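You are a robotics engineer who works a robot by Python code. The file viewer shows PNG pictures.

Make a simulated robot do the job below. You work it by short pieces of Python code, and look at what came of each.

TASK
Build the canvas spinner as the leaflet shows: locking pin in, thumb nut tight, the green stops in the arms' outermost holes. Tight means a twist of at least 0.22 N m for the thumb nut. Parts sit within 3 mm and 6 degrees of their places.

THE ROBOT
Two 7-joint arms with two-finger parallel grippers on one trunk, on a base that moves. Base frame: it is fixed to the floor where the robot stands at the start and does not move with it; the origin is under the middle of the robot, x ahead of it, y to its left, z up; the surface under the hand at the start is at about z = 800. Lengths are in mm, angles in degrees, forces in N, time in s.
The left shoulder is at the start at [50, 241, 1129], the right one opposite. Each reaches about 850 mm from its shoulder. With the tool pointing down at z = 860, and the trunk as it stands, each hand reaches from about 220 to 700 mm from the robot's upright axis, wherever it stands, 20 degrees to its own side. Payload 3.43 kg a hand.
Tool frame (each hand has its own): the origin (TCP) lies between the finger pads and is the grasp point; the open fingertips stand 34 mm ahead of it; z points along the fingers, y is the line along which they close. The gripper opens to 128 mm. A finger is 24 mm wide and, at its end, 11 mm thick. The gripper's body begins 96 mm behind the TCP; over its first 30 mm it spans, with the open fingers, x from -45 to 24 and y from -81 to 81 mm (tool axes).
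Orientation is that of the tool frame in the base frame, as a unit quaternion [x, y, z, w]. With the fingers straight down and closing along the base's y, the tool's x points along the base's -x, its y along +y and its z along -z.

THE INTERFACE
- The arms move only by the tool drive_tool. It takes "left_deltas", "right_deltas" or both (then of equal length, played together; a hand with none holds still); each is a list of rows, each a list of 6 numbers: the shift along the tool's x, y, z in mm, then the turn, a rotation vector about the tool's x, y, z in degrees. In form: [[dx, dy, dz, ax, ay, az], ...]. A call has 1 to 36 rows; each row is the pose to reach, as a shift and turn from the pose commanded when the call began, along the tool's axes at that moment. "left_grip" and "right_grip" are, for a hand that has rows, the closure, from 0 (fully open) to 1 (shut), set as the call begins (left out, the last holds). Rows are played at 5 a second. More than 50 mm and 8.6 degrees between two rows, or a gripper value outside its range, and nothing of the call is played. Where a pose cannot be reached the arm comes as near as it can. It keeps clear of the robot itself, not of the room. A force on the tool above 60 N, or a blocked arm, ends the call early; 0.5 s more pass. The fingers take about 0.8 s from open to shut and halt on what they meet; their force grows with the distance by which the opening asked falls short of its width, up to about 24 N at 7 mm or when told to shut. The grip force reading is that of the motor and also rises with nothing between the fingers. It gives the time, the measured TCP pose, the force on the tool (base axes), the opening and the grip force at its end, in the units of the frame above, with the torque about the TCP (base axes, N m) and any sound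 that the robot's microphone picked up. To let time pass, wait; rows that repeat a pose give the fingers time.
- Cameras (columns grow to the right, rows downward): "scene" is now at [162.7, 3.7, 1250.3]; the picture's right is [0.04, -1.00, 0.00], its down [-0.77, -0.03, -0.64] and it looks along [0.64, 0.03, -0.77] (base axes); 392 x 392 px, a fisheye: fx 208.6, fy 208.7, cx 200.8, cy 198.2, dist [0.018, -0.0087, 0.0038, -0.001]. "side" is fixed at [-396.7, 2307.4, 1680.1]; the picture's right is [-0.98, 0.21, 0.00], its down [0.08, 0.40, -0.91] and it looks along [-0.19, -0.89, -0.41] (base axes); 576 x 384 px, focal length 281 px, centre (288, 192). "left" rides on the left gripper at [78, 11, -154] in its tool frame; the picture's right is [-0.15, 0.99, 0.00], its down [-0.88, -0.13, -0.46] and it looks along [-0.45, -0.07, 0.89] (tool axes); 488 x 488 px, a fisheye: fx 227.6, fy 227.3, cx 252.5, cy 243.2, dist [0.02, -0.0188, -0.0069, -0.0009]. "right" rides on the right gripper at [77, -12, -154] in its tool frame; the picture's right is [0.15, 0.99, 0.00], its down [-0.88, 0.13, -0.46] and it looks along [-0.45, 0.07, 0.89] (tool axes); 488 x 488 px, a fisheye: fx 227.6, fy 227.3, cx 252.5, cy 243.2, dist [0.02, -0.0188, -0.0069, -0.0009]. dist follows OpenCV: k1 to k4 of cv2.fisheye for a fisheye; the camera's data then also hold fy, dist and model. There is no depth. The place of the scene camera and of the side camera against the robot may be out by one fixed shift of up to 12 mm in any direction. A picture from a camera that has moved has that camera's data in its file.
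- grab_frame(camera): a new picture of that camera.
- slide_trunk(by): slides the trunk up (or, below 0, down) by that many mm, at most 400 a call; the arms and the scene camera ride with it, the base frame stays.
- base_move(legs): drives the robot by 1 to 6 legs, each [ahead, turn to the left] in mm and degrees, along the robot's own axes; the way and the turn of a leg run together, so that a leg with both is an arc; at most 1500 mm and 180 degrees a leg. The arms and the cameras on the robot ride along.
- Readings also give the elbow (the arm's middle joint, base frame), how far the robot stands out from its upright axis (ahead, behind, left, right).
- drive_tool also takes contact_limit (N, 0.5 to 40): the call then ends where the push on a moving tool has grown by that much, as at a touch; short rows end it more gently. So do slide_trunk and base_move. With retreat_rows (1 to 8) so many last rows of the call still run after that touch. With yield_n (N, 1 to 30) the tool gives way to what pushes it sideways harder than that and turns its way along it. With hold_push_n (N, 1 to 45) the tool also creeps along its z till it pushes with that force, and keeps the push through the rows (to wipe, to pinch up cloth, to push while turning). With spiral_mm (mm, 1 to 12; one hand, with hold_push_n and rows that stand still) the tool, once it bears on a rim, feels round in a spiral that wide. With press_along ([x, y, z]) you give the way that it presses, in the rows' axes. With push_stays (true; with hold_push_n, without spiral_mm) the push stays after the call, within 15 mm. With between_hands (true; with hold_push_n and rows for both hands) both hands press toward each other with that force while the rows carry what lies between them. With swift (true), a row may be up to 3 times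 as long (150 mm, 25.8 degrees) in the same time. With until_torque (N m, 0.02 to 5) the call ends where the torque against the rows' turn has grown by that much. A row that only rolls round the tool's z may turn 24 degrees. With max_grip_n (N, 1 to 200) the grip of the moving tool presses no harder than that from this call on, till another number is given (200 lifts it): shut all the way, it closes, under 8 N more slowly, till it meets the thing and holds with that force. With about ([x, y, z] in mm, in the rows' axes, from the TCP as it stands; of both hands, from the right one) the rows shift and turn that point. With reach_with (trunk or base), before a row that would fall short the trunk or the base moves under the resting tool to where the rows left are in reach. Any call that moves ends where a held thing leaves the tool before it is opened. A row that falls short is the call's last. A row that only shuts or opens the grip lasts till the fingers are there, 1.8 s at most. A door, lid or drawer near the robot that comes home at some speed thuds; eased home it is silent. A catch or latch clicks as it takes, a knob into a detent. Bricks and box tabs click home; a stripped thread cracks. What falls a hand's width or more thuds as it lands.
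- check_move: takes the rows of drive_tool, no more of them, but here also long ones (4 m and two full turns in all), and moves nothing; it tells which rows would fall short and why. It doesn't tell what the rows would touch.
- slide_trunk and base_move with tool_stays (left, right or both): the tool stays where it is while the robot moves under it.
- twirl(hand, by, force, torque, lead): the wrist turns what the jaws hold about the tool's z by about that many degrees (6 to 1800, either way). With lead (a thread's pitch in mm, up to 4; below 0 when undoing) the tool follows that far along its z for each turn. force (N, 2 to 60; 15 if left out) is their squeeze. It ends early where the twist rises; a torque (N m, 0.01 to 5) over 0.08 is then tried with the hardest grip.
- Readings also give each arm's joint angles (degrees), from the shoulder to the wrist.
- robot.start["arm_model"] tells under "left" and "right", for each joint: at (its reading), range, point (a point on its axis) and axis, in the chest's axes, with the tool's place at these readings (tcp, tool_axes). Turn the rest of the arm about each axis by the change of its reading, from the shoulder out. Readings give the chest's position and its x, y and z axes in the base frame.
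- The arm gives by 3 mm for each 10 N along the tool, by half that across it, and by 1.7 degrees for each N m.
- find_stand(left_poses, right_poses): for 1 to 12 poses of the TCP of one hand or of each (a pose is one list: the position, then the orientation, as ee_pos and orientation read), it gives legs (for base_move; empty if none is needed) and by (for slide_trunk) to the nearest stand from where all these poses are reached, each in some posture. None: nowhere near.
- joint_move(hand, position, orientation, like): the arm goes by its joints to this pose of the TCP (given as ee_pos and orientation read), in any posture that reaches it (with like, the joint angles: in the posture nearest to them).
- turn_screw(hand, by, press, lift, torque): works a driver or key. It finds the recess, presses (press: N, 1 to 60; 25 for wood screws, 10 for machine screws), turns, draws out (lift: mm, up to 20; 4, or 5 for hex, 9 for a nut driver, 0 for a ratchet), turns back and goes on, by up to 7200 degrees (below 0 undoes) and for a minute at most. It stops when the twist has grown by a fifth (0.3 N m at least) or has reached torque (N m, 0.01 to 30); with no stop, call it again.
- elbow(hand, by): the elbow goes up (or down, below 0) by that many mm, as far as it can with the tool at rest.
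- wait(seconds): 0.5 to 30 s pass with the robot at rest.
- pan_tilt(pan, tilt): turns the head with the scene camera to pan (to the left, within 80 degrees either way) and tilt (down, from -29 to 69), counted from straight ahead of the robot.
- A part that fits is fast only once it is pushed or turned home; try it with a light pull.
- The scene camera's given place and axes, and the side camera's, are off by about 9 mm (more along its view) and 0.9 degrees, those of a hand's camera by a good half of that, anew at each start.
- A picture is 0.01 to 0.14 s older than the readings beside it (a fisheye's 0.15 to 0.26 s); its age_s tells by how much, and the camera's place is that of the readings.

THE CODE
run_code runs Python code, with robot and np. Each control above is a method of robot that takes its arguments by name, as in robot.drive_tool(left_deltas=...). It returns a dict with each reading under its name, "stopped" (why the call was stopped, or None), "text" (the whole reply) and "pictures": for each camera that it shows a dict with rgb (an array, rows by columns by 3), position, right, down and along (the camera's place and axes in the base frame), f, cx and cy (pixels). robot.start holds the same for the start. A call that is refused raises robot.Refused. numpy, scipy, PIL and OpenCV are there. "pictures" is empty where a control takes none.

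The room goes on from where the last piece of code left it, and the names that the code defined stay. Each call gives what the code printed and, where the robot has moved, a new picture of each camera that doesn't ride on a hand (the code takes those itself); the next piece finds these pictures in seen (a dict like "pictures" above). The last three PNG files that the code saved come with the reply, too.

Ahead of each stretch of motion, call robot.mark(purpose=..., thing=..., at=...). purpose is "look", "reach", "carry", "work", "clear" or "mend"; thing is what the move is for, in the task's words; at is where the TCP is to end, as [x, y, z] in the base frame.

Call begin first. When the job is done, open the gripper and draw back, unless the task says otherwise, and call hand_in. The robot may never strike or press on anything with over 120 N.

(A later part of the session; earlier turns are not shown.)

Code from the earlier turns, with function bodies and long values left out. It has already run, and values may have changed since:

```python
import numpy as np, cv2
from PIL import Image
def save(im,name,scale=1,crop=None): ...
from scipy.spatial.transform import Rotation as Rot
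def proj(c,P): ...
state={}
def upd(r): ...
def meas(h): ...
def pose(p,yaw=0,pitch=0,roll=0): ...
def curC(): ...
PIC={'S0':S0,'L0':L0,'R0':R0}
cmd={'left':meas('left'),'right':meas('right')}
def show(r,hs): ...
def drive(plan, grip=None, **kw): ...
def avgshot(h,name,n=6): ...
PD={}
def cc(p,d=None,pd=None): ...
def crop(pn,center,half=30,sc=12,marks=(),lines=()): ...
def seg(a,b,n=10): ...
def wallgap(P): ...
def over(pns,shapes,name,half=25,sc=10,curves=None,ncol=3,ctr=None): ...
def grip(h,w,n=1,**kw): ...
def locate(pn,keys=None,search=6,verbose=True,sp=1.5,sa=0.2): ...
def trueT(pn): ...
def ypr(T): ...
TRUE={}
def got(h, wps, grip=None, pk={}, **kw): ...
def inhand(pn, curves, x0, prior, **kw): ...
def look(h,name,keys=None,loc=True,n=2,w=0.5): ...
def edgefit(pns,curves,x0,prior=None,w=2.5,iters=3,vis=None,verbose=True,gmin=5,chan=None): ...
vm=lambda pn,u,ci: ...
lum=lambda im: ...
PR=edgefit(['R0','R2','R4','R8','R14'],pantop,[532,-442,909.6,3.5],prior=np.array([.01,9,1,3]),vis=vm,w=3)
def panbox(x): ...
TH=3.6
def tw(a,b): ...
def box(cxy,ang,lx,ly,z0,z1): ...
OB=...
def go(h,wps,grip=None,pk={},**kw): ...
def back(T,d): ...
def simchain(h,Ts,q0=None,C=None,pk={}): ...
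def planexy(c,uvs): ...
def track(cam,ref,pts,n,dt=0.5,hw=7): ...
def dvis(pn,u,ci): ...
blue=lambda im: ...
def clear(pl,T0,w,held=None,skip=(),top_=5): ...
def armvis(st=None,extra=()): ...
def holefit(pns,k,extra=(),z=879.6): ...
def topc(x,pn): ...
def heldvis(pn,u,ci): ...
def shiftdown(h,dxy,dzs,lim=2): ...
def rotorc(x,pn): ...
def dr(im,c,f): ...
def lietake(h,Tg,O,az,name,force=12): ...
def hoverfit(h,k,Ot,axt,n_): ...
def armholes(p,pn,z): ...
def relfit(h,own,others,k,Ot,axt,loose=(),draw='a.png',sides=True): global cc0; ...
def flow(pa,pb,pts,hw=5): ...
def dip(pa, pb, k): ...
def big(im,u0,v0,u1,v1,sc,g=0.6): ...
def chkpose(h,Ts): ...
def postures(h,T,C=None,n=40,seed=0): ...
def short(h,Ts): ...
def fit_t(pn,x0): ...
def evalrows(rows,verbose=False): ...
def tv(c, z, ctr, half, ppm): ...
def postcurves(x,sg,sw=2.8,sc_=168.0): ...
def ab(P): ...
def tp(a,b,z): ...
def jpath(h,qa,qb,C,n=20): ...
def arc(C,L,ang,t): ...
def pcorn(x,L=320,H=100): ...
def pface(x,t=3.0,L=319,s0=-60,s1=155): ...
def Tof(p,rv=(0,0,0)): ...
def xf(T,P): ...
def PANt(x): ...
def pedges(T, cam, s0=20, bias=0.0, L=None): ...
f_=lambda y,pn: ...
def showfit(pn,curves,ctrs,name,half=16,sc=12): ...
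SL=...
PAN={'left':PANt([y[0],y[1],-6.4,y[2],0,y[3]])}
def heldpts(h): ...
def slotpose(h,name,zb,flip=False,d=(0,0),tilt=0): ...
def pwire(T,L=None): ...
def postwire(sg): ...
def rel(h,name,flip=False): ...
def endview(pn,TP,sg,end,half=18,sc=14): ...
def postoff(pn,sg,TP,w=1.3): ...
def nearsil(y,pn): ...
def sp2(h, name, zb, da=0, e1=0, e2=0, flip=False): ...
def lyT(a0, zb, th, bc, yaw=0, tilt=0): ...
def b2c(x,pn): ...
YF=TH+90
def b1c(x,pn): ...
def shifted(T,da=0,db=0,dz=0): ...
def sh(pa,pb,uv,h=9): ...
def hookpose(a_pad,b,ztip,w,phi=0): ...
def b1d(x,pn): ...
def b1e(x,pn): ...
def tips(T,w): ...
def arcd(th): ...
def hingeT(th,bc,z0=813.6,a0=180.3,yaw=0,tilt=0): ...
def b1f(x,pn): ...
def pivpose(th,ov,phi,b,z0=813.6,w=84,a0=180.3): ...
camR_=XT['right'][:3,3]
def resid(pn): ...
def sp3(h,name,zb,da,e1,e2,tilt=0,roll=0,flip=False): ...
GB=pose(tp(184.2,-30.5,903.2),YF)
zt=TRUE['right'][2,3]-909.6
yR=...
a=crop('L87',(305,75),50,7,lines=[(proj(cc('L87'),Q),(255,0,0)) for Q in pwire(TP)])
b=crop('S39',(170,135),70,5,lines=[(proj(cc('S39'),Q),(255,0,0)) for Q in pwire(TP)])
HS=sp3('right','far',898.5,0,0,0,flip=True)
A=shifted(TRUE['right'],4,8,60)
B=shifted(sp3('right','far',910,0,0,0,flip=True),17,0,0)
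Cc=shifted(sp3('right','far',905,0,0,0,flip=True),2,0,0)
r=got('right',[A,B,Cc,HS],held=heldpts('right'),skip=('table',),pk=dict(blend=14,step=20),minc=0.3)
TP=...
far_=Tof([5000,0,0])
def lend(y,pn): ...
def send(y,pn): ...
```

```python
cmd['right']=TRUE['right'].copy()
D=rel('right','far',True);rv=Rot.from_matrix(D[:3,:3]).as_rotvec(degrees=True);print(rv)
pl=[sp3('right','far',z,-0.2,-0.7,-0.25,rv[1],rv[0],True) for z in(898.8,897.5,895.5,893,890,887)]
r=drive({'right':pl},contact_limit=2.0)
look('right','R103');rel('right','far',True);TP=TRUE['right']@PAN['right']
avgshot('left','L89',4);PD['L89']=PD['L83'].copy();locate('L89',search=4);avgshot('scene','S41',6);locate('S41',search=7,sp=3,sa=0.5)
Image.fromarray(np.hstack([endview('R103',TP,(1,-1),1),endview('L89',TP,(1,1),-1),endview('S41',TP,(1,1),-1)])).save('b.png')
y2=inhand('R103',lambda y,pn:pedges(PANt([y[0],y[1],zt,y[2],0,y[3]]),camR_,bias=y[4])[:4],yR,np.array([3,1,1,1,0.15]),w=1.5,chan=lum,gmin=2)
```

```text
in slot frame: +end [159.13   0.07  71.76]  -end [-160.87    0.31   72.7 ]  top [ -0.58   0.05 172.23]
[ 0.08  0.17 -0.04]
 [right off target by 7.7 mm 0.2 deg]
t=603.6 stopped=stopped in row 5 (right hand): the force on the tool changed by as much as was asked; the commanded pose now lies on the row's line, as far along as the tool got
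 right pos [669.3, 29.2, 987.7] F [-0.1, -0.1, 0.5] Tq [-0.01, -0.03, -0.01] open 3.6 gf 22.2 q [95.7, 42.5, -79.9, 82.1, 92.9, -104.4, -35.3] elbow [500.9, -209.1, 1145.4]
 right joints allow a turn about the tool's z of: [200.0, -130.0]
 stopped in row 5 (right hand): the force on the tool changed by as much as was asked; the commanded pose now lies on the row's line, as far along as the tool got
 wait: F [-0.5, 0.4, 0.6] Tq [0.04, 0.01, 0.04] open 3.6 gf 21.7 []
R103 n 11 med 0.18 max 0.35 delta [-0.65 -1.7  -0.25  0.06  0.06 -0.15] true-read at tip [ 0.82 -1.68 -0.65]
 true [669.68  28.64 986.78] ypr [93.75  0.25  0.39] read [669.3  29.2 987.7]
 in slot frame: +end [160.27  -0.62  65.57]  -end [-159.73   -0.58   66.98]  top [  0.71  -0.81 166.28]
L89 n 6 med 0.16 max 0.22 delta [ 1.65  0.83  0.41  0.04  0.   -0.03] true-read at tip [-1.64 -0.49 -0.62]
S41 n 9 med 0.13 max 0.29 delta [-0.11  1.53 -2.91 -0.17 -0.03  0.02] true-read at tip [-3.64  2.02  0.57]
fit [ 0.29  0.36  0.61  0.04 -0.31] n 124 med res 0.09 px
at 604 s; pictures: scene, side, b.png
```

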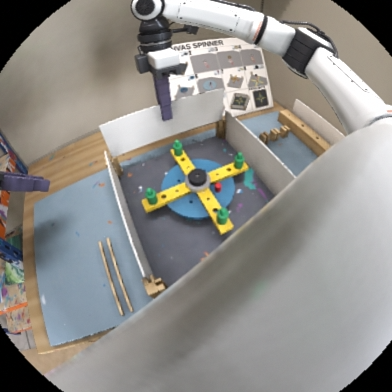

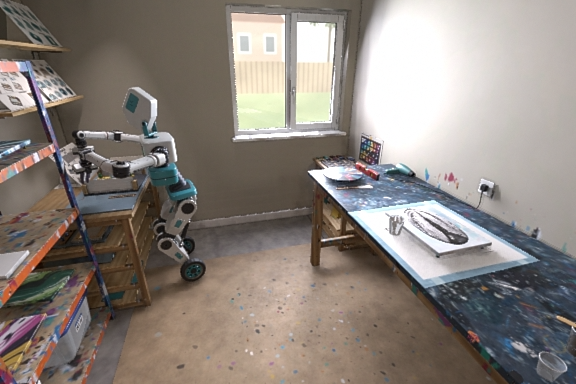

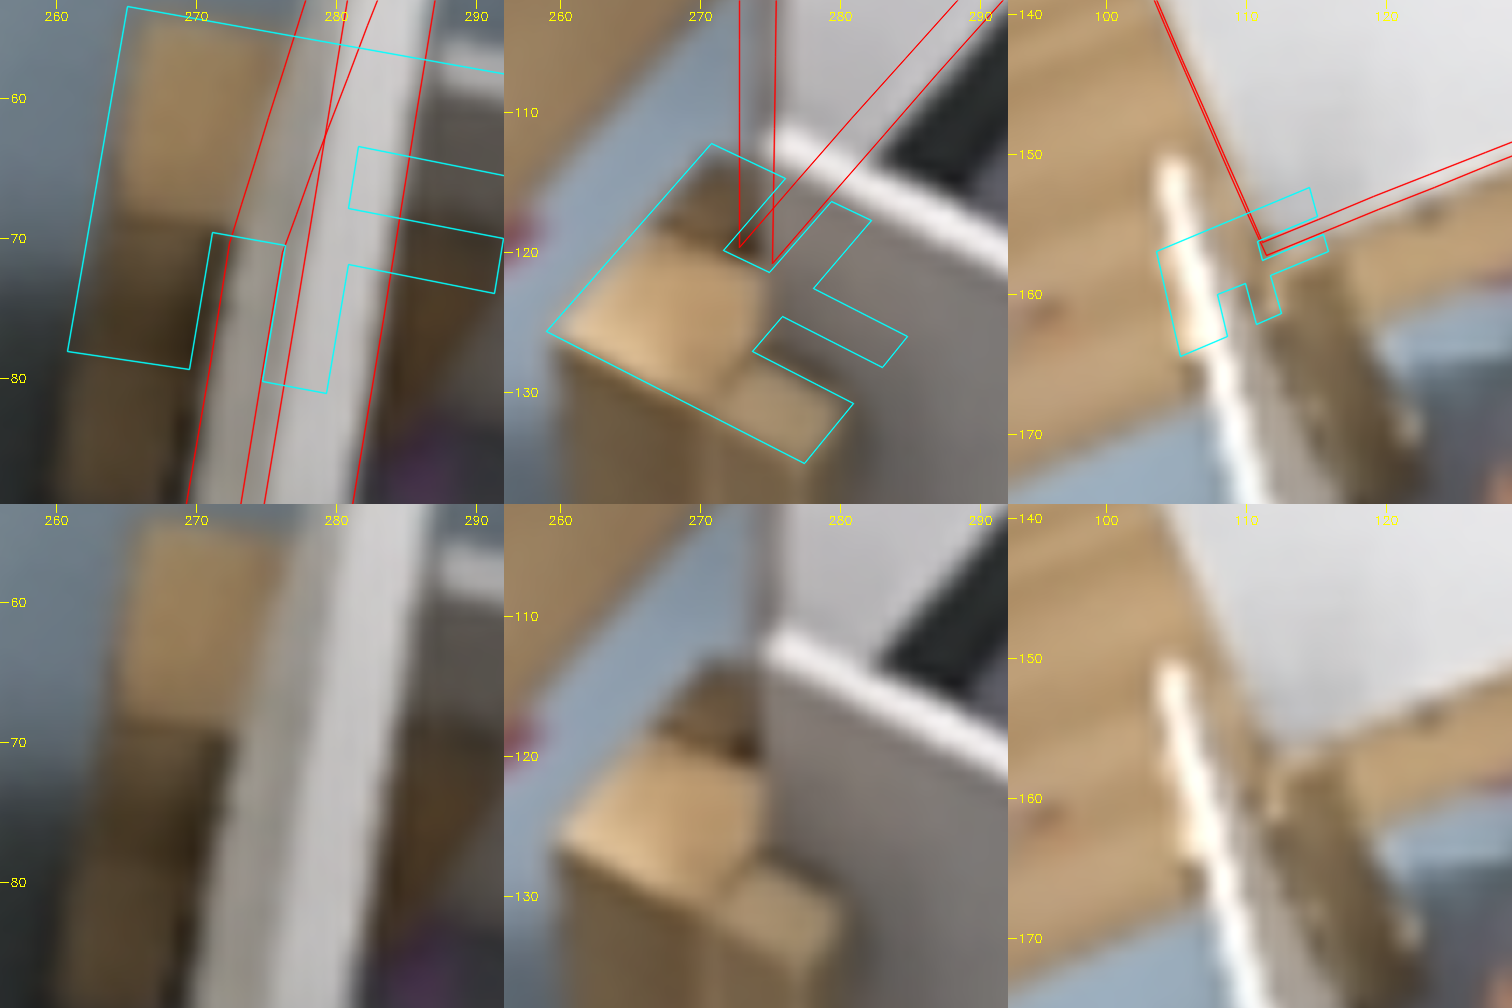

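```python
def enh(im,lo=1,hi=99,g=0.7):
    a=im.astype(np.float32);l,h=np.percentile(a,lo),np.percentile(a,hi);return (np.clip((a-l)/(h-l),0,1)**g*255).astype(np.uint8)
avgshot('right','R103b',12);PD['R103b']=PD['R103']
ims=[]
for pn in('R102','R103b'):
    im=tv(cc(pn),894,(168,-160),22,14);ims.append(im)
    g=cv2.cvtColor(im,cv2.COLOR_RGB2GRAY)
    for b in(-152,-155,-158,-165,-172):
        u=int((-160+22-b)*14);prof=g[:,u-10:u+10].mean(1);print(pn,b,' '.join('%.0f:%d'%(a,prof[int((190-a)*14)]) for a in np.arange(182,163,-1.0)))
Image.fromarray(np.hstack([np.clip(i.astype(float)*1.8,0,255).astype(np.uint8) for i in ims])).save('a.png')
```

```text
R102 -152 182:55 181:56 180:59 179:60 178:59 177:59 176:61 175:58 174:53 173:49 172:44 171:65 170:111 169:141 168:144 167:140 166:138 165:149 164:171
R102 -155 182:75 181:75 180:75 179:73 178:71 177:70 176:70 175:67 174:61 173:55 172:55 171:70 170:106 169:137 168:144 167:139 166:137 165:152 164:175
R102 -158 182:94 181:92 180:88 179:83 178:82 177:83 176:84 175:82 174:78 173:74 172:68 171:77 170:111 169:142 168:147 167:141 166:138 165:151 164:177
R102 -165 182:112 181:111 180:110 179:112 178:119 177:123 176:123 175:122 174:121 173:120 172:119 171:123 170:132 169:141 168:144 167:142 166:140 165:152 164:178
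R102 -172 182:117 181:119 180:120 179:124 178:131 177:132 176:130 175:130 174:130 173:127 172:124 171:123 170:126 169:134 168:142 167:142 166:142 165:154 164:178
R103b -152 182:61 181:62 180:62 179:62 178:60 177:58 176:58 175:57 174:54 173:49 172:43 171:48 170:85 169:131 168:146 167:145 166:141 165:145 164:164
R103b -155 182:79 181:79 180:77 179:70 178:68 177:67 176:68 175:68 174:63 173:58 172:53 171:52 170:78 169:121 168:146 167:146 166:141 165:147 164:167
R103b -158 182:98 181:97 180:88 179:79 178:77 177:78 176:79 175:80 174:77 173:72 172:64 171:58 170:79 169:125 168:148 167:149 166:144 165:145 164:168
R103b -165 182:115 181:112 180:101 179:105 178:119 177:122 176:121 175:120 174:119 173:118 172:118 171:120 170:124 169:132 168:140 167:142 166:141 165:147 164:167
R103b -172 182:117 181:116 180:116 179:122 178:130 177:132 176:131 175:130 174:130 173:128 172:125 171:124 170:123 169:130 168:143 167:148 166:148 165:153 164:173
at 604 s; pictures: a.png
```

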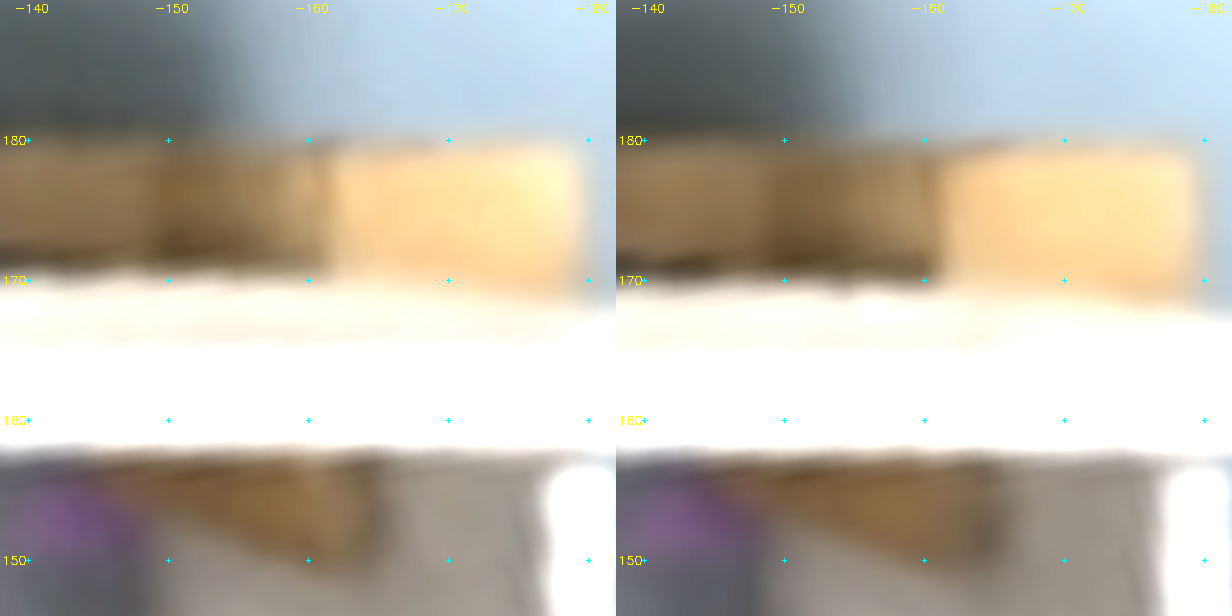

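```python
cmd['right']=TRUE['right'].copy()
D=rel('right','far',True);rv=Rot.from_matrix(D[:3,:3]).as_rotvec(degrees=True)
pl=[sp3('right','far',z,0.0,0.2,0.25,rv[1],rv[0],True) for z in(895,894.8,893.5,892,890,887)]
r=drive({'right':pl},contact_limit=3.0)
look('right','R104');rel('right','far',True);TP=TRUE['right']@PAN['right']
avgshot('left','L90',4);PD['L90']=PD['L83'].copy();locate('L90',search=4);avgshot('scene','S42',6);locate('S42',search=7,sp=3,sa=0.5)
Image.fromarray(np.hstack([endview('R104',TP,(1,-1),1),endview('L90',TP,(1,1),-1),endview('S42',TP,(1,1),-1)])).save('b.png')
y2=inhand('R104',lambda y,pn:pedges(PANt([y[0],y[1],zt,y[2],0,y[3]]),camR_,bias=y[4])[:4],yR,np.array([3,1,1,1,0.15]),w=1.5,chan=lum,gmin=2)
```

```text
in slot frame: +end [160.27  -0.62  65.57]  -end [-159.73   -0.58   66.98]  top [  0.71  -0.81 166.28]
t=605.8 stopped=None
 right pos [669.5, 29.3, 980.2] F [0.1, 0.8, -0.6] Tq [-0.02, -0.02, 0.01] open 3.6 gf 22.2 q [94.9, 42.6, -80.0, 82.4, 92.4, -103.7, -35.2] elbow [501.8, -210.4, 1145.2]
 right joints allow a turn about the tool's z of: [200.0, -130.0]
 wait: F [0.2, -0.6, -0.7] Tq [0.0, 0.01, -0.02] open 3.6 gf 22.0 []
R104 n 10 med 0.15 max 0.30 delta [ 0.15 -2.26 -1.04  0.02  0.05 -0.06] true-read at tip [ 0.22 -2.56 -0.15]
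 true [670.18  29.16 979.17] ypr [93.76  0.19  0.47] read [669.4  29.3 980.3]
 in slot frame: +end [159.87  -0.18  58.13]  -end [-160.13   -0.19   59.2 ]  top [  0.21  -0.26 158.66]
L90 n 6 med 0.14 max 0.22 delta [ 1.57  0.78  0.35  0.04 -0.   -0.01] true-read at tip [-1.57 -0.47 -0.55]
S42 n 9 med 0.14 max 0.29 delta [-0.01  1.59 -2.88 -0.16 -0.03  0.01] true-read at tip [-3.63  1.95  0.58]
fit [ 0.39  0.45  0.77  0.06 -0.45] n 120 med res 0.09 px
at 606 s; pictures: scene, side, b.png
```

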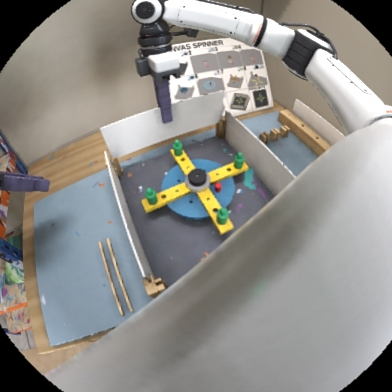

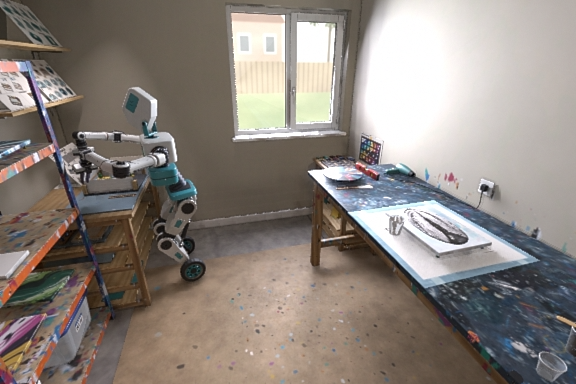

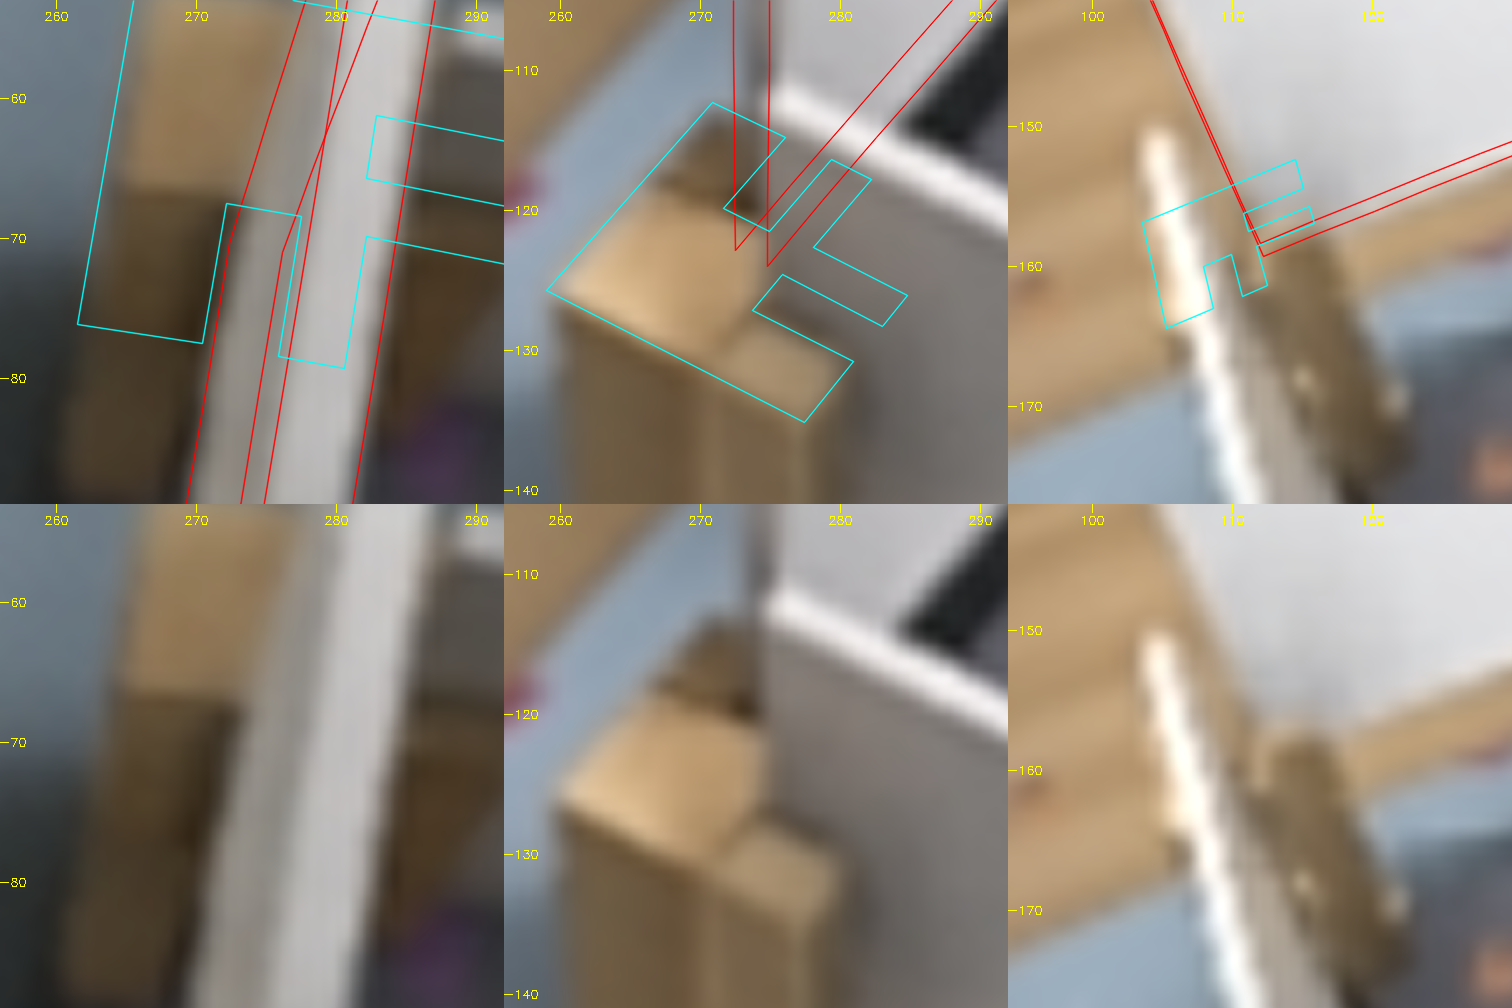

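```python
cmd['right']=TRUE['right'].copy()
pl=[sp3('right','far',z,-0.1,0.15,0.15,0.08,0,True) for z in(881,871,861,851,842,834,830.5,828.5,827,825.5,824.5)]
r=drive({'right':pl},contact_limit=4.0)
look('right','R105');rel('right','far',True);TP=TRUE['right']@PAN['right']
y2=inhand('R105',lambda y,pn:pedges(PANt([y[0],y[1],zt,y[2],0,y[3]]),camR_,bias=y[4])[:3],yR,np.array([3,1,1,1,0.15]),w=1.5,chan=lum,gmin=2)
save(PIC['R105'],'a.png',2)
```

```text
[right off target by 6.4 mm 0.3 deg]
t=609.6 stopped=stopped in row 10 (right hand): the force on the tool changed by as much as was asked; the commanded pose now lies on the row's line, as far along as the tool got
 right pos [667.2, 29.3, 922.9] F [0.6, 0.9, -0.9] Tq [0.02, -0.02, -0.01] open 3.6 gf 21.8 q [88.8, 44.0, -81.1, 84.9, 88.9, -97.9, -34.8] elbow [499.1, -212.5, 1119.0]
 right joints allow a turn about the tool's z of: [200.0, -130.0]
 stopped in row 10 (right hand): the force on the tool changed by as much as was asked; the commanded pose now lies on the row's line, as far along as the tool got
 wait: F [-0.9, 2.6, -0.6] Tq [0.14, 0.06, -0.05] open 3.6 gf 21.8 []
R105 n 6 med 0.15 max 0.39 delta [-1.38 -1.63  0.31  0.07 -0.03 -0.03] true-read at tip [ 1.77 -1.17 -1.14]
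 true [670.22  29.05 923.46] ypr [93.74  0.49  0.46] read [669.1  30.3 924.3]
 in slot frame: +end [159.5   -0.19   1.58]  -end [-160.49   -0.1     4.34]  top [  0.36  -0.23 102.96]
fit [ 0.22  0.26  0.62  0.1  -0.23] n 110 med res 0.07 px
at 610 s; pictures: scene, side, a.png
```

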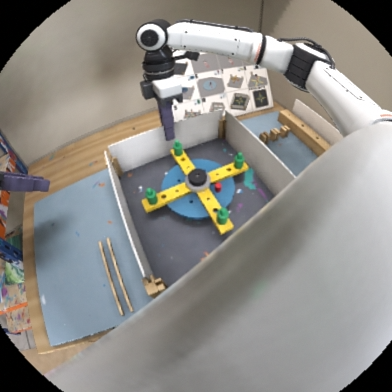

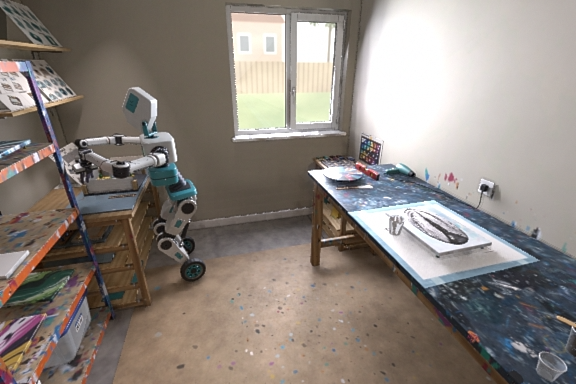

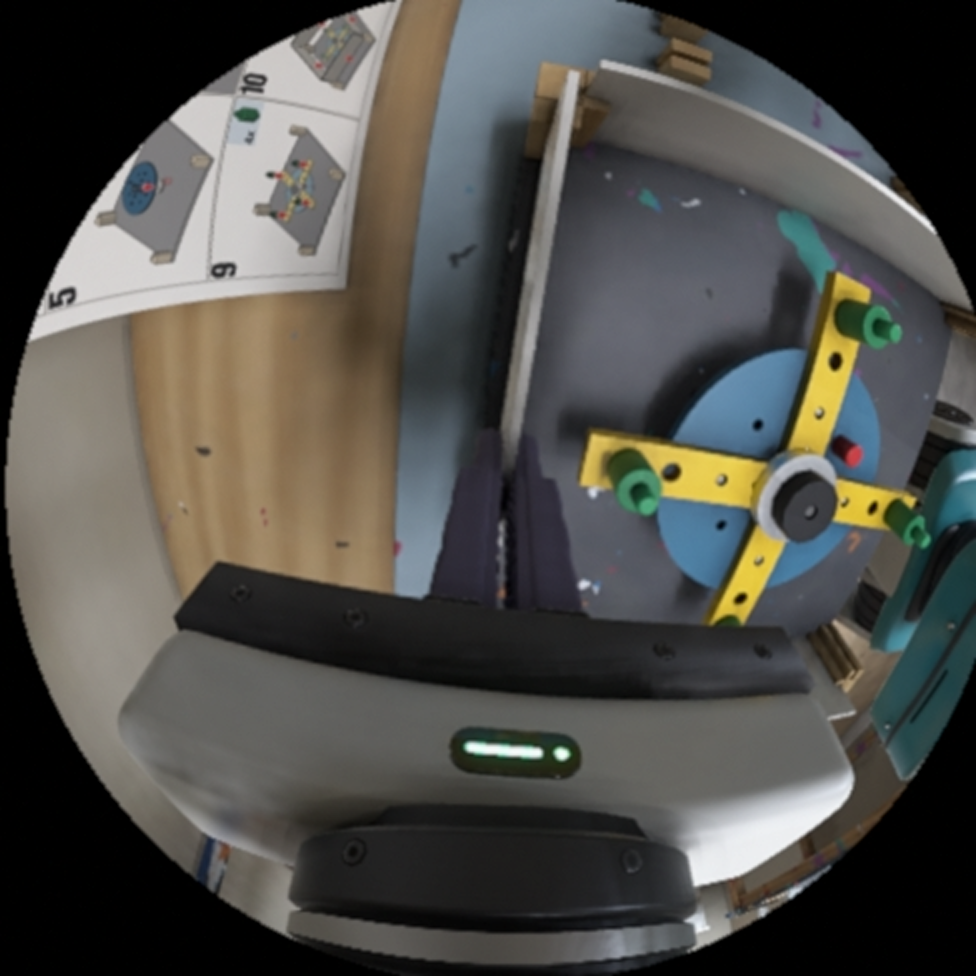

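```python
cmd['right']=TRUE['right'].copy()
pl=[sp3('right','far',z,-0.7,0.0,0.0,t_,0,True) for z,t_ in((829.6,0.3),(828.5,0.15),(827.6,0.1),(827,0.1))]
r=drive({'right':pl},contact_limit=5.0)
look('right','R106');rel('right','far',True)
```

```text
[right off target by 1.9 mm 0.3 deg]
t=611.6 stopped=stopped in row 4 (right hand): the force on the tool changed by as much as was asked; the commanded pose now lies on the row's line, as far along as the tool got
 right pos [669.7, 30.4, 921.7] F [-0.1, 0.1, 0.6] Tq [0.03, 0.05, -0.07] open 3.6 gf 21.6 q [88.7, 43.6, -81.2, 84.3, 88.8, -98.1, -34.9] elbow [500.3, -213.6, 1120.6]
 right joints allow a turn about the tool's z of: [200.0, -130.0]
 stopped in row 4 (right hand): the force on the tool changed by as much as was asked; the commanded pose now lies on the row's line, as far along as the tool got
 wait: F [-0.5, -0.5, -0.2] Tq [-0.02, 0.02, -0.03] open 3.6 gf 21.9 []
R106 n 6 med 0.13 max 0.21 delta [-0.21 -1.3  -1.02 -0.01  0.   -0.19] true-read at tip [ 0.59 -1.5   0.33]
 true [670.79  29.76 922.07] ypr [93.72 -0.07  0.6 ] read [669.7  30.4 921.7]
 in slot frame: +end [159.76   0.16   1.78]  -end [-160.24    0.33    1.36]  top [ -0.37   0.41 101.57]
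at 612 s; pictures: scene, side
```

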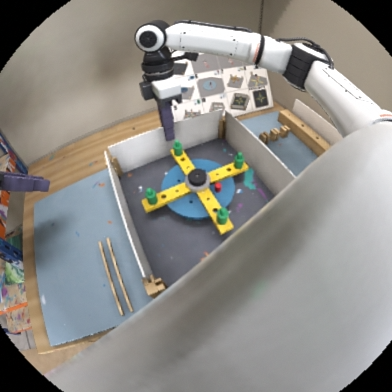

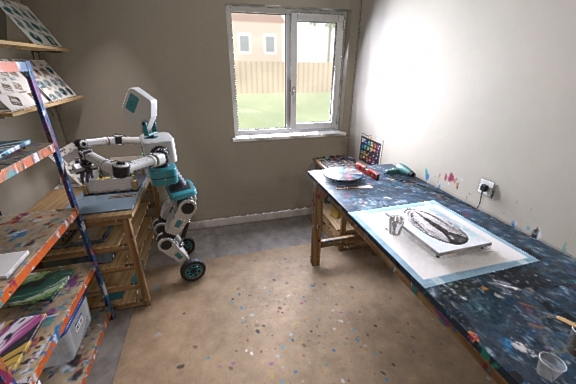

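```python
OB['slotF']=box(tw(167.8,0),TH+90,320,4,827.5,927.5)
C0=curC();qn=np.array(state['right_joint angles'],float)
up=shifted(meas('right'),0,0,80);RT=pose((620,-130,1010),YF+35)
qr=simchain('right',[meas('right'),up,RT])
for LEG in([-120,0],[-110,-14],[-150,-10],[-150,0]):
    C1=arc(C0,*LEG,1);M_=C1@np.linalg.inv(C0);print('LEG',LEG,C1[:3,3].round(),'right',(M_@RT)[:3,3].round(),'left',(M_@meas('left'))[:3,3].round())
    GRr=pose((532,-442.8,903),183.5);NS=sp3('right','near',827.5,0,0,0,flip=True)
    Ts=[M_@RT,shifted(GRr,0,0,70),GRr,shifted(GRr,0,0,135),shifted(NS,0,0,118),shifted(NS,0,0,70),NS]
    simchain('right',Ts,qr,C1)
```

```text
-> [ 670.   30. 1002.] q [  96.   41.  -78.   81.   93. -107.  -35.] elbow [ 504. -203. 1152.] err 0.2 margin 8
  -> [ 620. -130. 1010.] q [  96.   69.  -75.   99.   96. -110.  -80.] elbow [ 421. -328. 1140.] err 0.2 margin 5
LEG [-120, 0] [ -23.   78. 1121.] right [ 506. -167. 1010.] left [448. 313. 995.]
  -> [ 532. -443.  973.] q [ 156.   86. -145.   79.   87. -101. -169.] elbow [ 221. -420. 1142.] err 52.3 margin 2
  -> [ 532. -443.  903.] q [ 146.   89. -145.   80.   86.  -91. -169.] elbow [ 217. -422. 1126.] err 51.5 margin 2
  -> [ 532. -443. 1038.] q [ 158.   83. -138.   76.   89. -108. -169.] elbow [ 226. -415. 1163.] err 57.8 margin 2
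  -> [ 335.    8. 1039.] q [ 155.   40. -130.  125.  134.  -75.  -14.] elbow [ 268. -277. 1339.] err 34.6 margin 2
  -> [335.   8. 991.] q [ 151.   39. -134.  129.  128.  -67.  -11.] elbow [ 284. -269. 1331.] err 0.3 margin 13
  -> [335.   8. 921.] q [ 143.   36. -140.  133.  117.  -56.   -5.] elbow [ 313. -244. 1318.] err 0.3 margin 7
LEG [-110, -14] [ -17.   95. 1121.] right [ 437. -272. 1010.] left [497. 208. 995.]
  -> [ 532. -443.  973.] q [ 112.   68. -106.   75.   90.  -94. -165.] elbow [ 198. -414. 1155.] err 75.4 margin 5
  -> [ 532. -443.  903.] q [ 108.   69. -112.   76.   91.  -83. -165.] elbow [ 197. -415. 1142.] err 74.3 margin 7
  -> [ 532. -443. 1038.] q [ 119.   66. -106.   72.   92. -101. -165.] elbow [ 199. -410. 1175.] err 82.6 margin 7
  -> [ 335.    8. 1039.] q [117.  35. -89. 116. 117. -95.  -8.] elbow [ 298. -288. 1239.] err 60.0 margin 2
  -> [335.   8. 991.] q [112.  36. -93. 120. 111. -90.  -6.] elbow [ 305. -291. 1219.] err 0.2 margin 21
  -> [335.   8. 921.] q [105.  36. -99. 123. 101. -84.  -4.] elbow [ 315. -290. 1187.] err 0.2 margin 21
LEG [-150, -10] [ -55.   82. 1121.] right [ 423. -252. 1010.] left [449. 231. 995.]
  -> [ 532. -443.  973.] q [ 112.   69. -106.   73.   89.  -93. -163.] elbow [ 186. -412. 1173.] err 84.0 margin 5
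  -> [ 532. -443.  903.] q [ 103.   70. -106.   74.   88.  -84. -163.] elbow [ 190. -413. 1154.] err 83.0 margin 9
  -> [ 532. -443. 1038.] q [ 115.   68. -100.   71.   88. -102. -163.] elbow [ 187. -409. 1186.] err 91.5 margin 9
  -> [ 335.    8. 1039.] q [116.  37. -91. 111. 115. -96. -11.] elbow [ 283. -285. 1235.] err 69.1 margin 4
  -> [335.   8. 991.] q [112.  38. -95. 115. 110. -91.  -9.] elbow [ 290. -288. 1215.] err 0.2 margin 20
  -> [335.   8. 921.] q [ 105.   38. -100.  118.  101.  -84.   -7.] elbow [ 299. -289. 1185.] err 0.1 margin 25
LEG [-150, 0] [ -52.   69. 1121.] right [ 477. -177. 1010.] left [419. 303. 995.]
  -> [ 532. -443.  973.] q [ 138.   82. -129.   74.   89.  -98. -170.] elbow [ 210. -419. 1160.] err 51.8 margin 2
  -> [ 532. -443.  903.] q [ 129.   84. -131.   75.   90.  -87. -170.] elbow [ 210. -422. 1141.] err 50.9 margin 2
  -> [ 532. -443. 1038.] q [ 149.   78. -134.   71.   92. -104. -170.] elbow [ 215. -414. 1172.] err 58.2 margin 2
  -> [ 335.    8. 1039.] q [ 139.   44. -115.  119.  125.  -85.  -10.] elbow [ 287. -288. 1292.] err 35.5 margin 2
  -> [335.   8. 991.] q [ 135.   44. -119.  123.  119.  -78.   -8.] elbow [ 298. -286. 1278.] err 0.2 margin 21
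  -> [335.   8. 921.] q [ 127.   43. -125.  127.  109.  -70.   -4.] elbow [ 318. -275. 1256.] err 0.2 margin 17
at 612 s; pictures: none, as the robot has not moved
```

```python
RT=pose((640,-190,1005),50)
qr=simchain('right',[meas('right'),up,RT])
for LEG in([-120,0],[-110,-14],[-150,-10],[-140,-6]):
    C1=arc(C0,*LEG,1);M_=C1@np.linalg.inv(C0);print('LEG',LEG,C1[:3,3].round(),'right',(M_@RT)[:3,3].round(),'left',(M_@meas('left'))[:3,3].round())
    GRr=pose((532,-442.8,903),3.5);NS=sp3('right','near',827.5,0,0,0,flip=True)
    Ts=[M_@RT,shifted(GRr,0,0,70),GRr,shifted(GRr,0,0,135),shifted(NS,0,0,118),shifted(NS,0,0,70),NS]
    simchain('right',Ts,qr,C1)
```

```text
-> [ 670.   30. 1002.] q [  96.   41.  -78.   81.   93. -107.  -35.] elbow [ 504. -203. 1152.] err 0.2 margin 8
  -> [ 640. -190. 1005.] q [  97.   74.  -77.   92.   93. -110.  -13.] elbow [ 403. -343. 1138.] err 0.2 margin 5
LEG [-120, 0] [ -23.   78. 1121.] right [ 526. -227. 1005.] left [448. 313. 995.]
  -> [ 532. -443.  973.] q [  96.   84.  -79.   64.   83. -106.   -6.] elbow [ 244. -410. 1130.] err 0.0 margin 5
  -> [ 532. -443.  903.] q [ 88.  86. -84.  67.  88. -94.  -5.] elbow [ 233. -415. 1121.] err 0.3 margin 11
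  -> [ 532. -443. 1038.] q [ 123.   79. -100.   58.   83. -113.   -8.] elbow [ 257. -400. 1161.] err 0.0 margin 2
  -> [ 335.    8. 1039.] q [ 148.   44. -122.  125.  130.  -80.  -10.] elbow [ 289. -286. 1315.] err 0.0 margin 2
  -> [335.   8. 991.] q [ 144.   43. -126.  129.  123.  -73.   -7.] elbow [ 304. -280. 1304.] err 0.2 margin 15
  -> [335.   8. 921.] q [ 136.   41. -132.  133.  112.  -63.   -2.] elbow [ 329. -263. 1287.] err 0.2 margin 11
LEG [-110, -14] [ -17.   95. 1121.] right [ 442. -335. 1005.] left [497. 208. 995.]
  -> [ 532. -443.  973.] q [  96.   59.  -80.   47.   82. -103.  -11.] elbow [ 245. -383. 1143.] err 0.1 margin 6
  -> [ 532. -443.  903.] q [ 87.  61. -81.  51.  85. -95. -10.] elbow [ 237. -391. 1117.] err 0.2 margin 13
  -> [ 532. -443. 1038.] q [ 105.   54.  -81.   39.   79. -110.  -15.] elbow [ 259. -366. 1175.] err 0.0 margin 5
  -> [ 335.    8. 1039.] q [ 104.   34.  -75.  116.  111. -105.   -3.] elbow [ 320. -280. 1189.] err 0.3 margin 2
  -> [335.   8. 991.] q [  99.   35.  -78.  120.  105. -101.   -3.] elbow [ 322. -286. 1165.] err 0.2 margin 11
  -> [335.   8. 921.] q [ 91.  36. -84. 123.  95. -95.  -3.] elbow [ 323. -291. 1129.] err 0.1 margin 15
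LEG [-150, -10] [ -55.   82. 1121.] right [ 433. -315. 1005.] left [449. 231. 995.]
  -> [ 532. -443.  973.] q [  97.   56.  -81.   38.   80. -103.  -14.] elbow [ 247. -368. 1147.] err 0.2 margin 6
  -> [ 532. -443.  903.] q [ 88.  59. -80.  42.  83. -95. -12.] elbow [ 239. -378. 1118.] err 0.2 margin 14
  -> [ 532. -443. 1038.] q [ 106.   50.  -82.   27.   76. -108.  -20.] elbow [ 263. -343. 1183.] err 0.1 margin 7
  -> [ 335.    8. 1039.] q [ 103.   35.  -75.  111.  109. -107.   -6.] elbow [ 305. -276. 1183.] err 0.3 margin 2
  -> [335.   8. 991.] q [  98.   37.  -78.  115.  103. -102.   -6.] elbow [ 306. -283. 1159.] err 0.2 margin 10
  -> [335.   8. 921.] q [ 91.  38. -84. 118.  94. -96.  -6.] elbow [ 306. -289. 1125.] err 0.3 margin 14
LEG [-140, -6] [ -44.   79. 1121.] right [ 470. -282. 1005.] left [449. 263. 995.]
  -> [ 532. -443.  973.] q [  96.   68.  -80.   50.   81. -104.  -10.] elbow [ 244. -392. 1139.] err 0.0 margin 6
  -> [ 532. -443.  903.] q [ 87.  70. -81.  54.  86. -94.  -8.] elbow [ 235. -399. 1117.] err 0.2 margin 13
  -> [ 532. -443. 1038.] q [ 106.   63.  -79.   43.   76. -112.  -13.] elbow [ 259. -375. 1167.] err 0.0 margin 3
  -> [ 335.    8. 1039.] q [ 109.   41.  -81.  116.  113. -102.   -3.] elbow [ 321. -283. 1202.] err 0.3 margin 2
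  -> [335.   8. 991.] q [104.  43. -84. 120. 107. -98.  -2.] elbow [ 324. -289. 1180.] err 0.2 margin 14
  -> [335.   8. 921.] q [ 97.  44. -90. 124.  97. -91.  -2.] elbow [ 328. -292. 1148.] err 0.1 margin 18
at 612 s; pictures: none, as the robot has not moved
```

```python
robot.mark(purpose='clear',thing='second recovered white panel',at=[640,-190,1005])
r=grip('right',18)
up=shifted(meas('right'),0,0,80)
r=go('right',[up,RT],grip=18,pk=dict(blend=24))
if r:
    C0=curC();LEG=[-120,-10];Cs=[arc(C0,*LEG,t) for t in np.linspace(0,1,9)];ok=True
    for h in('left','right'):
        Ts=[C@np.linalg.inv(C0)@meas(h) for C in Cs];el=Cs[-1]@np.linalg.inv(C0)@np.r_[state[h+'_elbow'],1];print(h,Ts[-1][:3,3].round(),'elbow',el.round(),wallgap(el).round());ok&=clear(Ts[1:],Ts[0],state[h+'_opening'])>25 and wallgap(el)>100
    if ok:
        robot.mark(purpose='reach',thing='right white panel',at=[532,-442.8,903])
        r=robot.base_move(legs=[LEG]);upd(r);show(r,['left','right']);print(r['robot x, y, heading'],r['chest position'])
        for h in('left','right'): cmd[h]=meas(h)
        look('right','R107',w=0,loc=False);locate('R107',search=8,sp=4,sa=0.5);PIC['R107']['T']=trueT('R107');TRUE['right']=PIC['R107']['T'].copy();save(PIC['R107'],'a.png',2)
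```

```text
t=612.9 stopped=None
 right pos [669.9, 30.7, 923.5] F [-0.4, 0.3, -1.0] Tq [0.01, 0.0, 0.0] open 17.4 gf 0.1 q [88.7, 43.4, -81.2, 84.2, 88.8, -98.1, -34.9] elbow [500.3, -213.6, 1120.6]
 right joints allow a turn about the tool's z of: [200.0, -130.0]
 pred right end q [  97.   74.  -77.   92.   93. -110.  -13.] elbow [ 403. -343. 1138.] min margin 5 max err 0.2 min wall gap 207 rows 9
 clearance: slotF 7@0.00, armFar 24@0.00, pstop0 26@0.00, slotR 41@0.73, plate 66@0.00
t=615.3 stopped=None
 right pos [641.0, -190.5, 1002.4] F [0.2, -0.8, -0.1] Tq [-0.02, 0.01, -0.01] open 17.4 gf 0.0 q [102.0, 73.9, -83.2, 91.7, 93.6, -108.3, -13.5] elbow [400.5, -344.7, 1143.0]
 right joints allow a turn about the tool's z of: [180.0, -150.0]
left [478. 237. 995.] elbow [ 197.  567. 1131.    1.] 1130.0
 clearance: slotL 43@0.94, pstop1 85@0.94, shelfpost 103@0.00, armLeft 106@0.94, plate 132@0.94
right [ 463. -309. 1002.] elbow [ 199. -419. 1143.    1.] 144.0
 clearance: slotR 49@0.00, slotF 75@0.00, post+1-1 83@0.00, forkF0 118@0.06, forkN2 118@0.97
t=616.8 stopped=None
 left pos [477.0, 238.4, 996.3] F [0.0, 0.6, -0.6] Tq [0.02, 0.0, -0.02] open 17.6 gf 0.0 q [91.7, 43.1, -79.6, 101.6, -84.0, 66.2, -4.2] elbow [195.8, 565.9, 1130.2]
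 right pos [461.7, -310.2, 1001.7] F [0.8, 0.2, -0.1] Tq [0.02, -0.01, -0.02] open 17.4 gf 0.1 q [101.9, 73.7, -83.1, 91.5, 93.6, -108.4, -13.6] elbow [198.4, -421.2, 1143.7]
[-27.7, 91.8, 8.1] [-27.6, 89.3, 1118.8]
 true [ 462.86 -309.03 1002.67] ypr [40.22 -0.16 -0.24] read [ 461.7 -310.2 1001.7]
R107 n 2 med 0.22 max 0.22 delta [ 0.06  0.05  0.94  0.04 -0.15  0.13] true-read at tip [ 0.56 -0.05 -0.86]
at 617 s; pictures: scene, side, a.png
```

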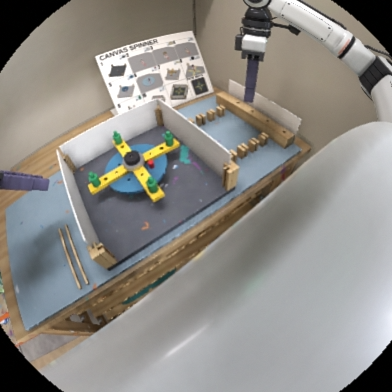

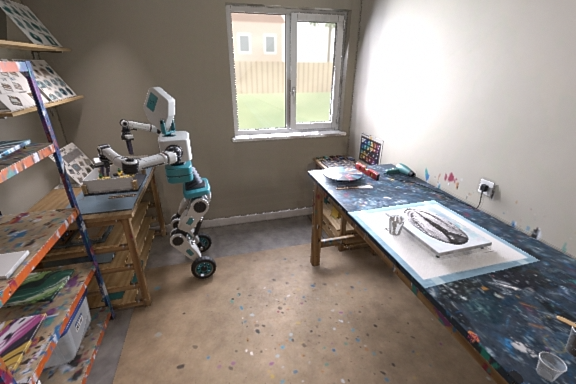

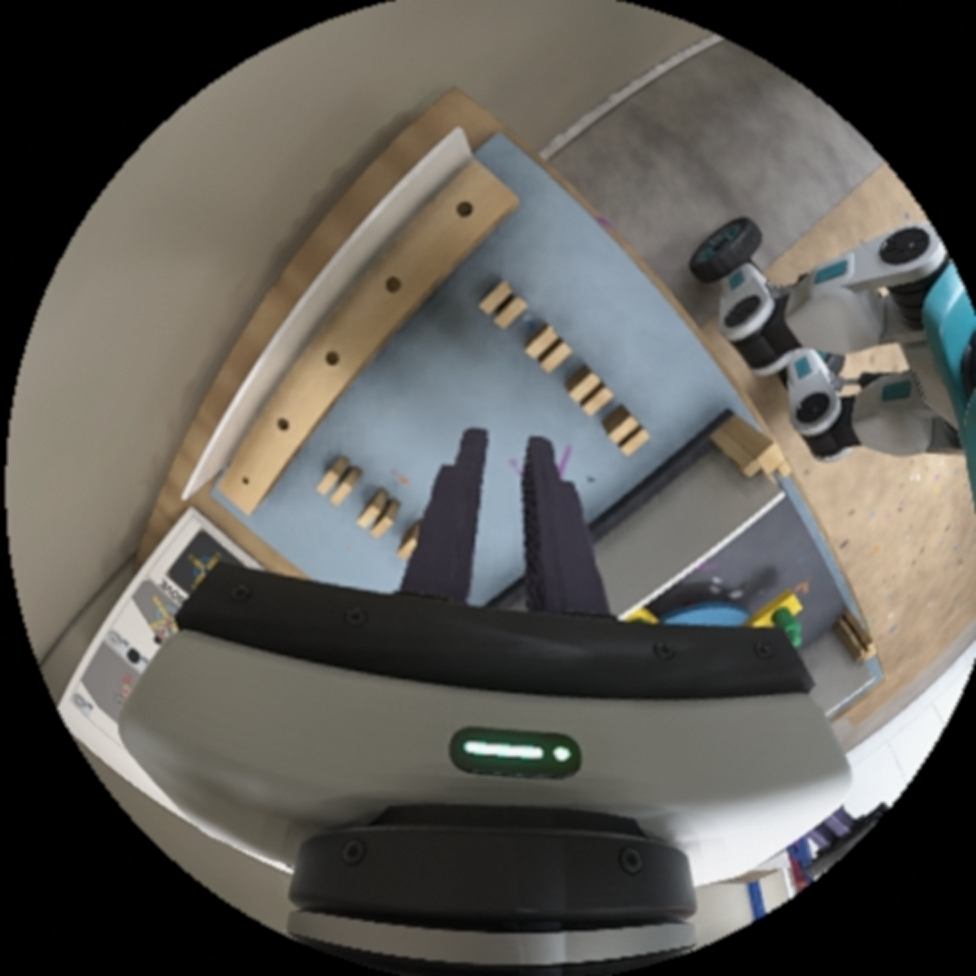

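```python
over(['R107'],None,'b.png',half=110,sc=4,curves=lambda pn:panbox(PR),ncol=1)
HR=pose((532,-442.8,964),3.5)
r=got('right',[pose((520,-425,990),8),HR],grip=34,pk=dict(blend=30,step=30))
if r:
    look('right','R108');save(PIC['R108'],'a.png',2)
    def stT(y): return Tof([y[0],y[1],809.6],(0,0,y[2]+180))
    cr=cc('R108')['position']
    yy=edgefit(['R108'],lambda y,pn:pedges(stT(y),cr,s0=-40,bias=y[3])[:4:2]+pedges(stT(y),cr,s0=-40,bias=y[3])[4:],[532,-442.8,3.5,0],np.array([4,3,1,0.1]),w=2,vis=vm,chan=lum,gmin=3)
    print('in tool',xf(np.linalg.inv(TRUE['right']),[[yy[0],yy[1],909.6]]))
    showfit('R108',pedges(stT(yy),cr,s0=-40),xf(stT(yy),[[155,0,100],[80,0,100],[0,0,100],[-40,0,100]]),'c.png')
```

```text
pred right end q [  99.   65.  -86.   51.   85. -101.  -10.] elbow [ 241. -390. 1143.] min margin 7 max err 0.3 min wall gap 146 rows 7
 clearance: panelR 24@0.95, wall 31@0.95, rack 78@0.95, forkN2 116@0.18, forkN3 116@0.32
t=619.2 stopped=None
 right pos [533.4, -442.6, 964.8] F [-0.7, -0.5, -0.6] Tq [-0.03, -0.02, 0.03] open 33.5 gf 0.0 q [96.9, 64.5, -83.0, 50.5, 83.8, -101.9, -9.9] elbow [245.4, -391.6, 1137.3]
 right joints allow a turn about the tool's z of: [180.0, -160.0]
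 wait: F [0.0, 0.1, 0.9] Tq [-0.04, 0.04, 0.01] open 33.5 gf 0.1 []
R108 n 5 med 0.04 max 0.10 delta [-0.52  1.04  0.13 -0.14 -0.02 -0.1 ] true-read at tip [ 1.54 -0.28  0.57]
 true [ 534.14 -442.73  963.31] ypr [ 3.63  0.3  -0.04] read [ 533.4 -442.5  964.9]
fit [ 531.84 -443.97    2.06   -0.24] n 75 med res 0.38 px
in tool [[ 2.65 -1.05 53.7 ]]
at 620 s; pictures: scene, side, b.png, a.png, c.png
```

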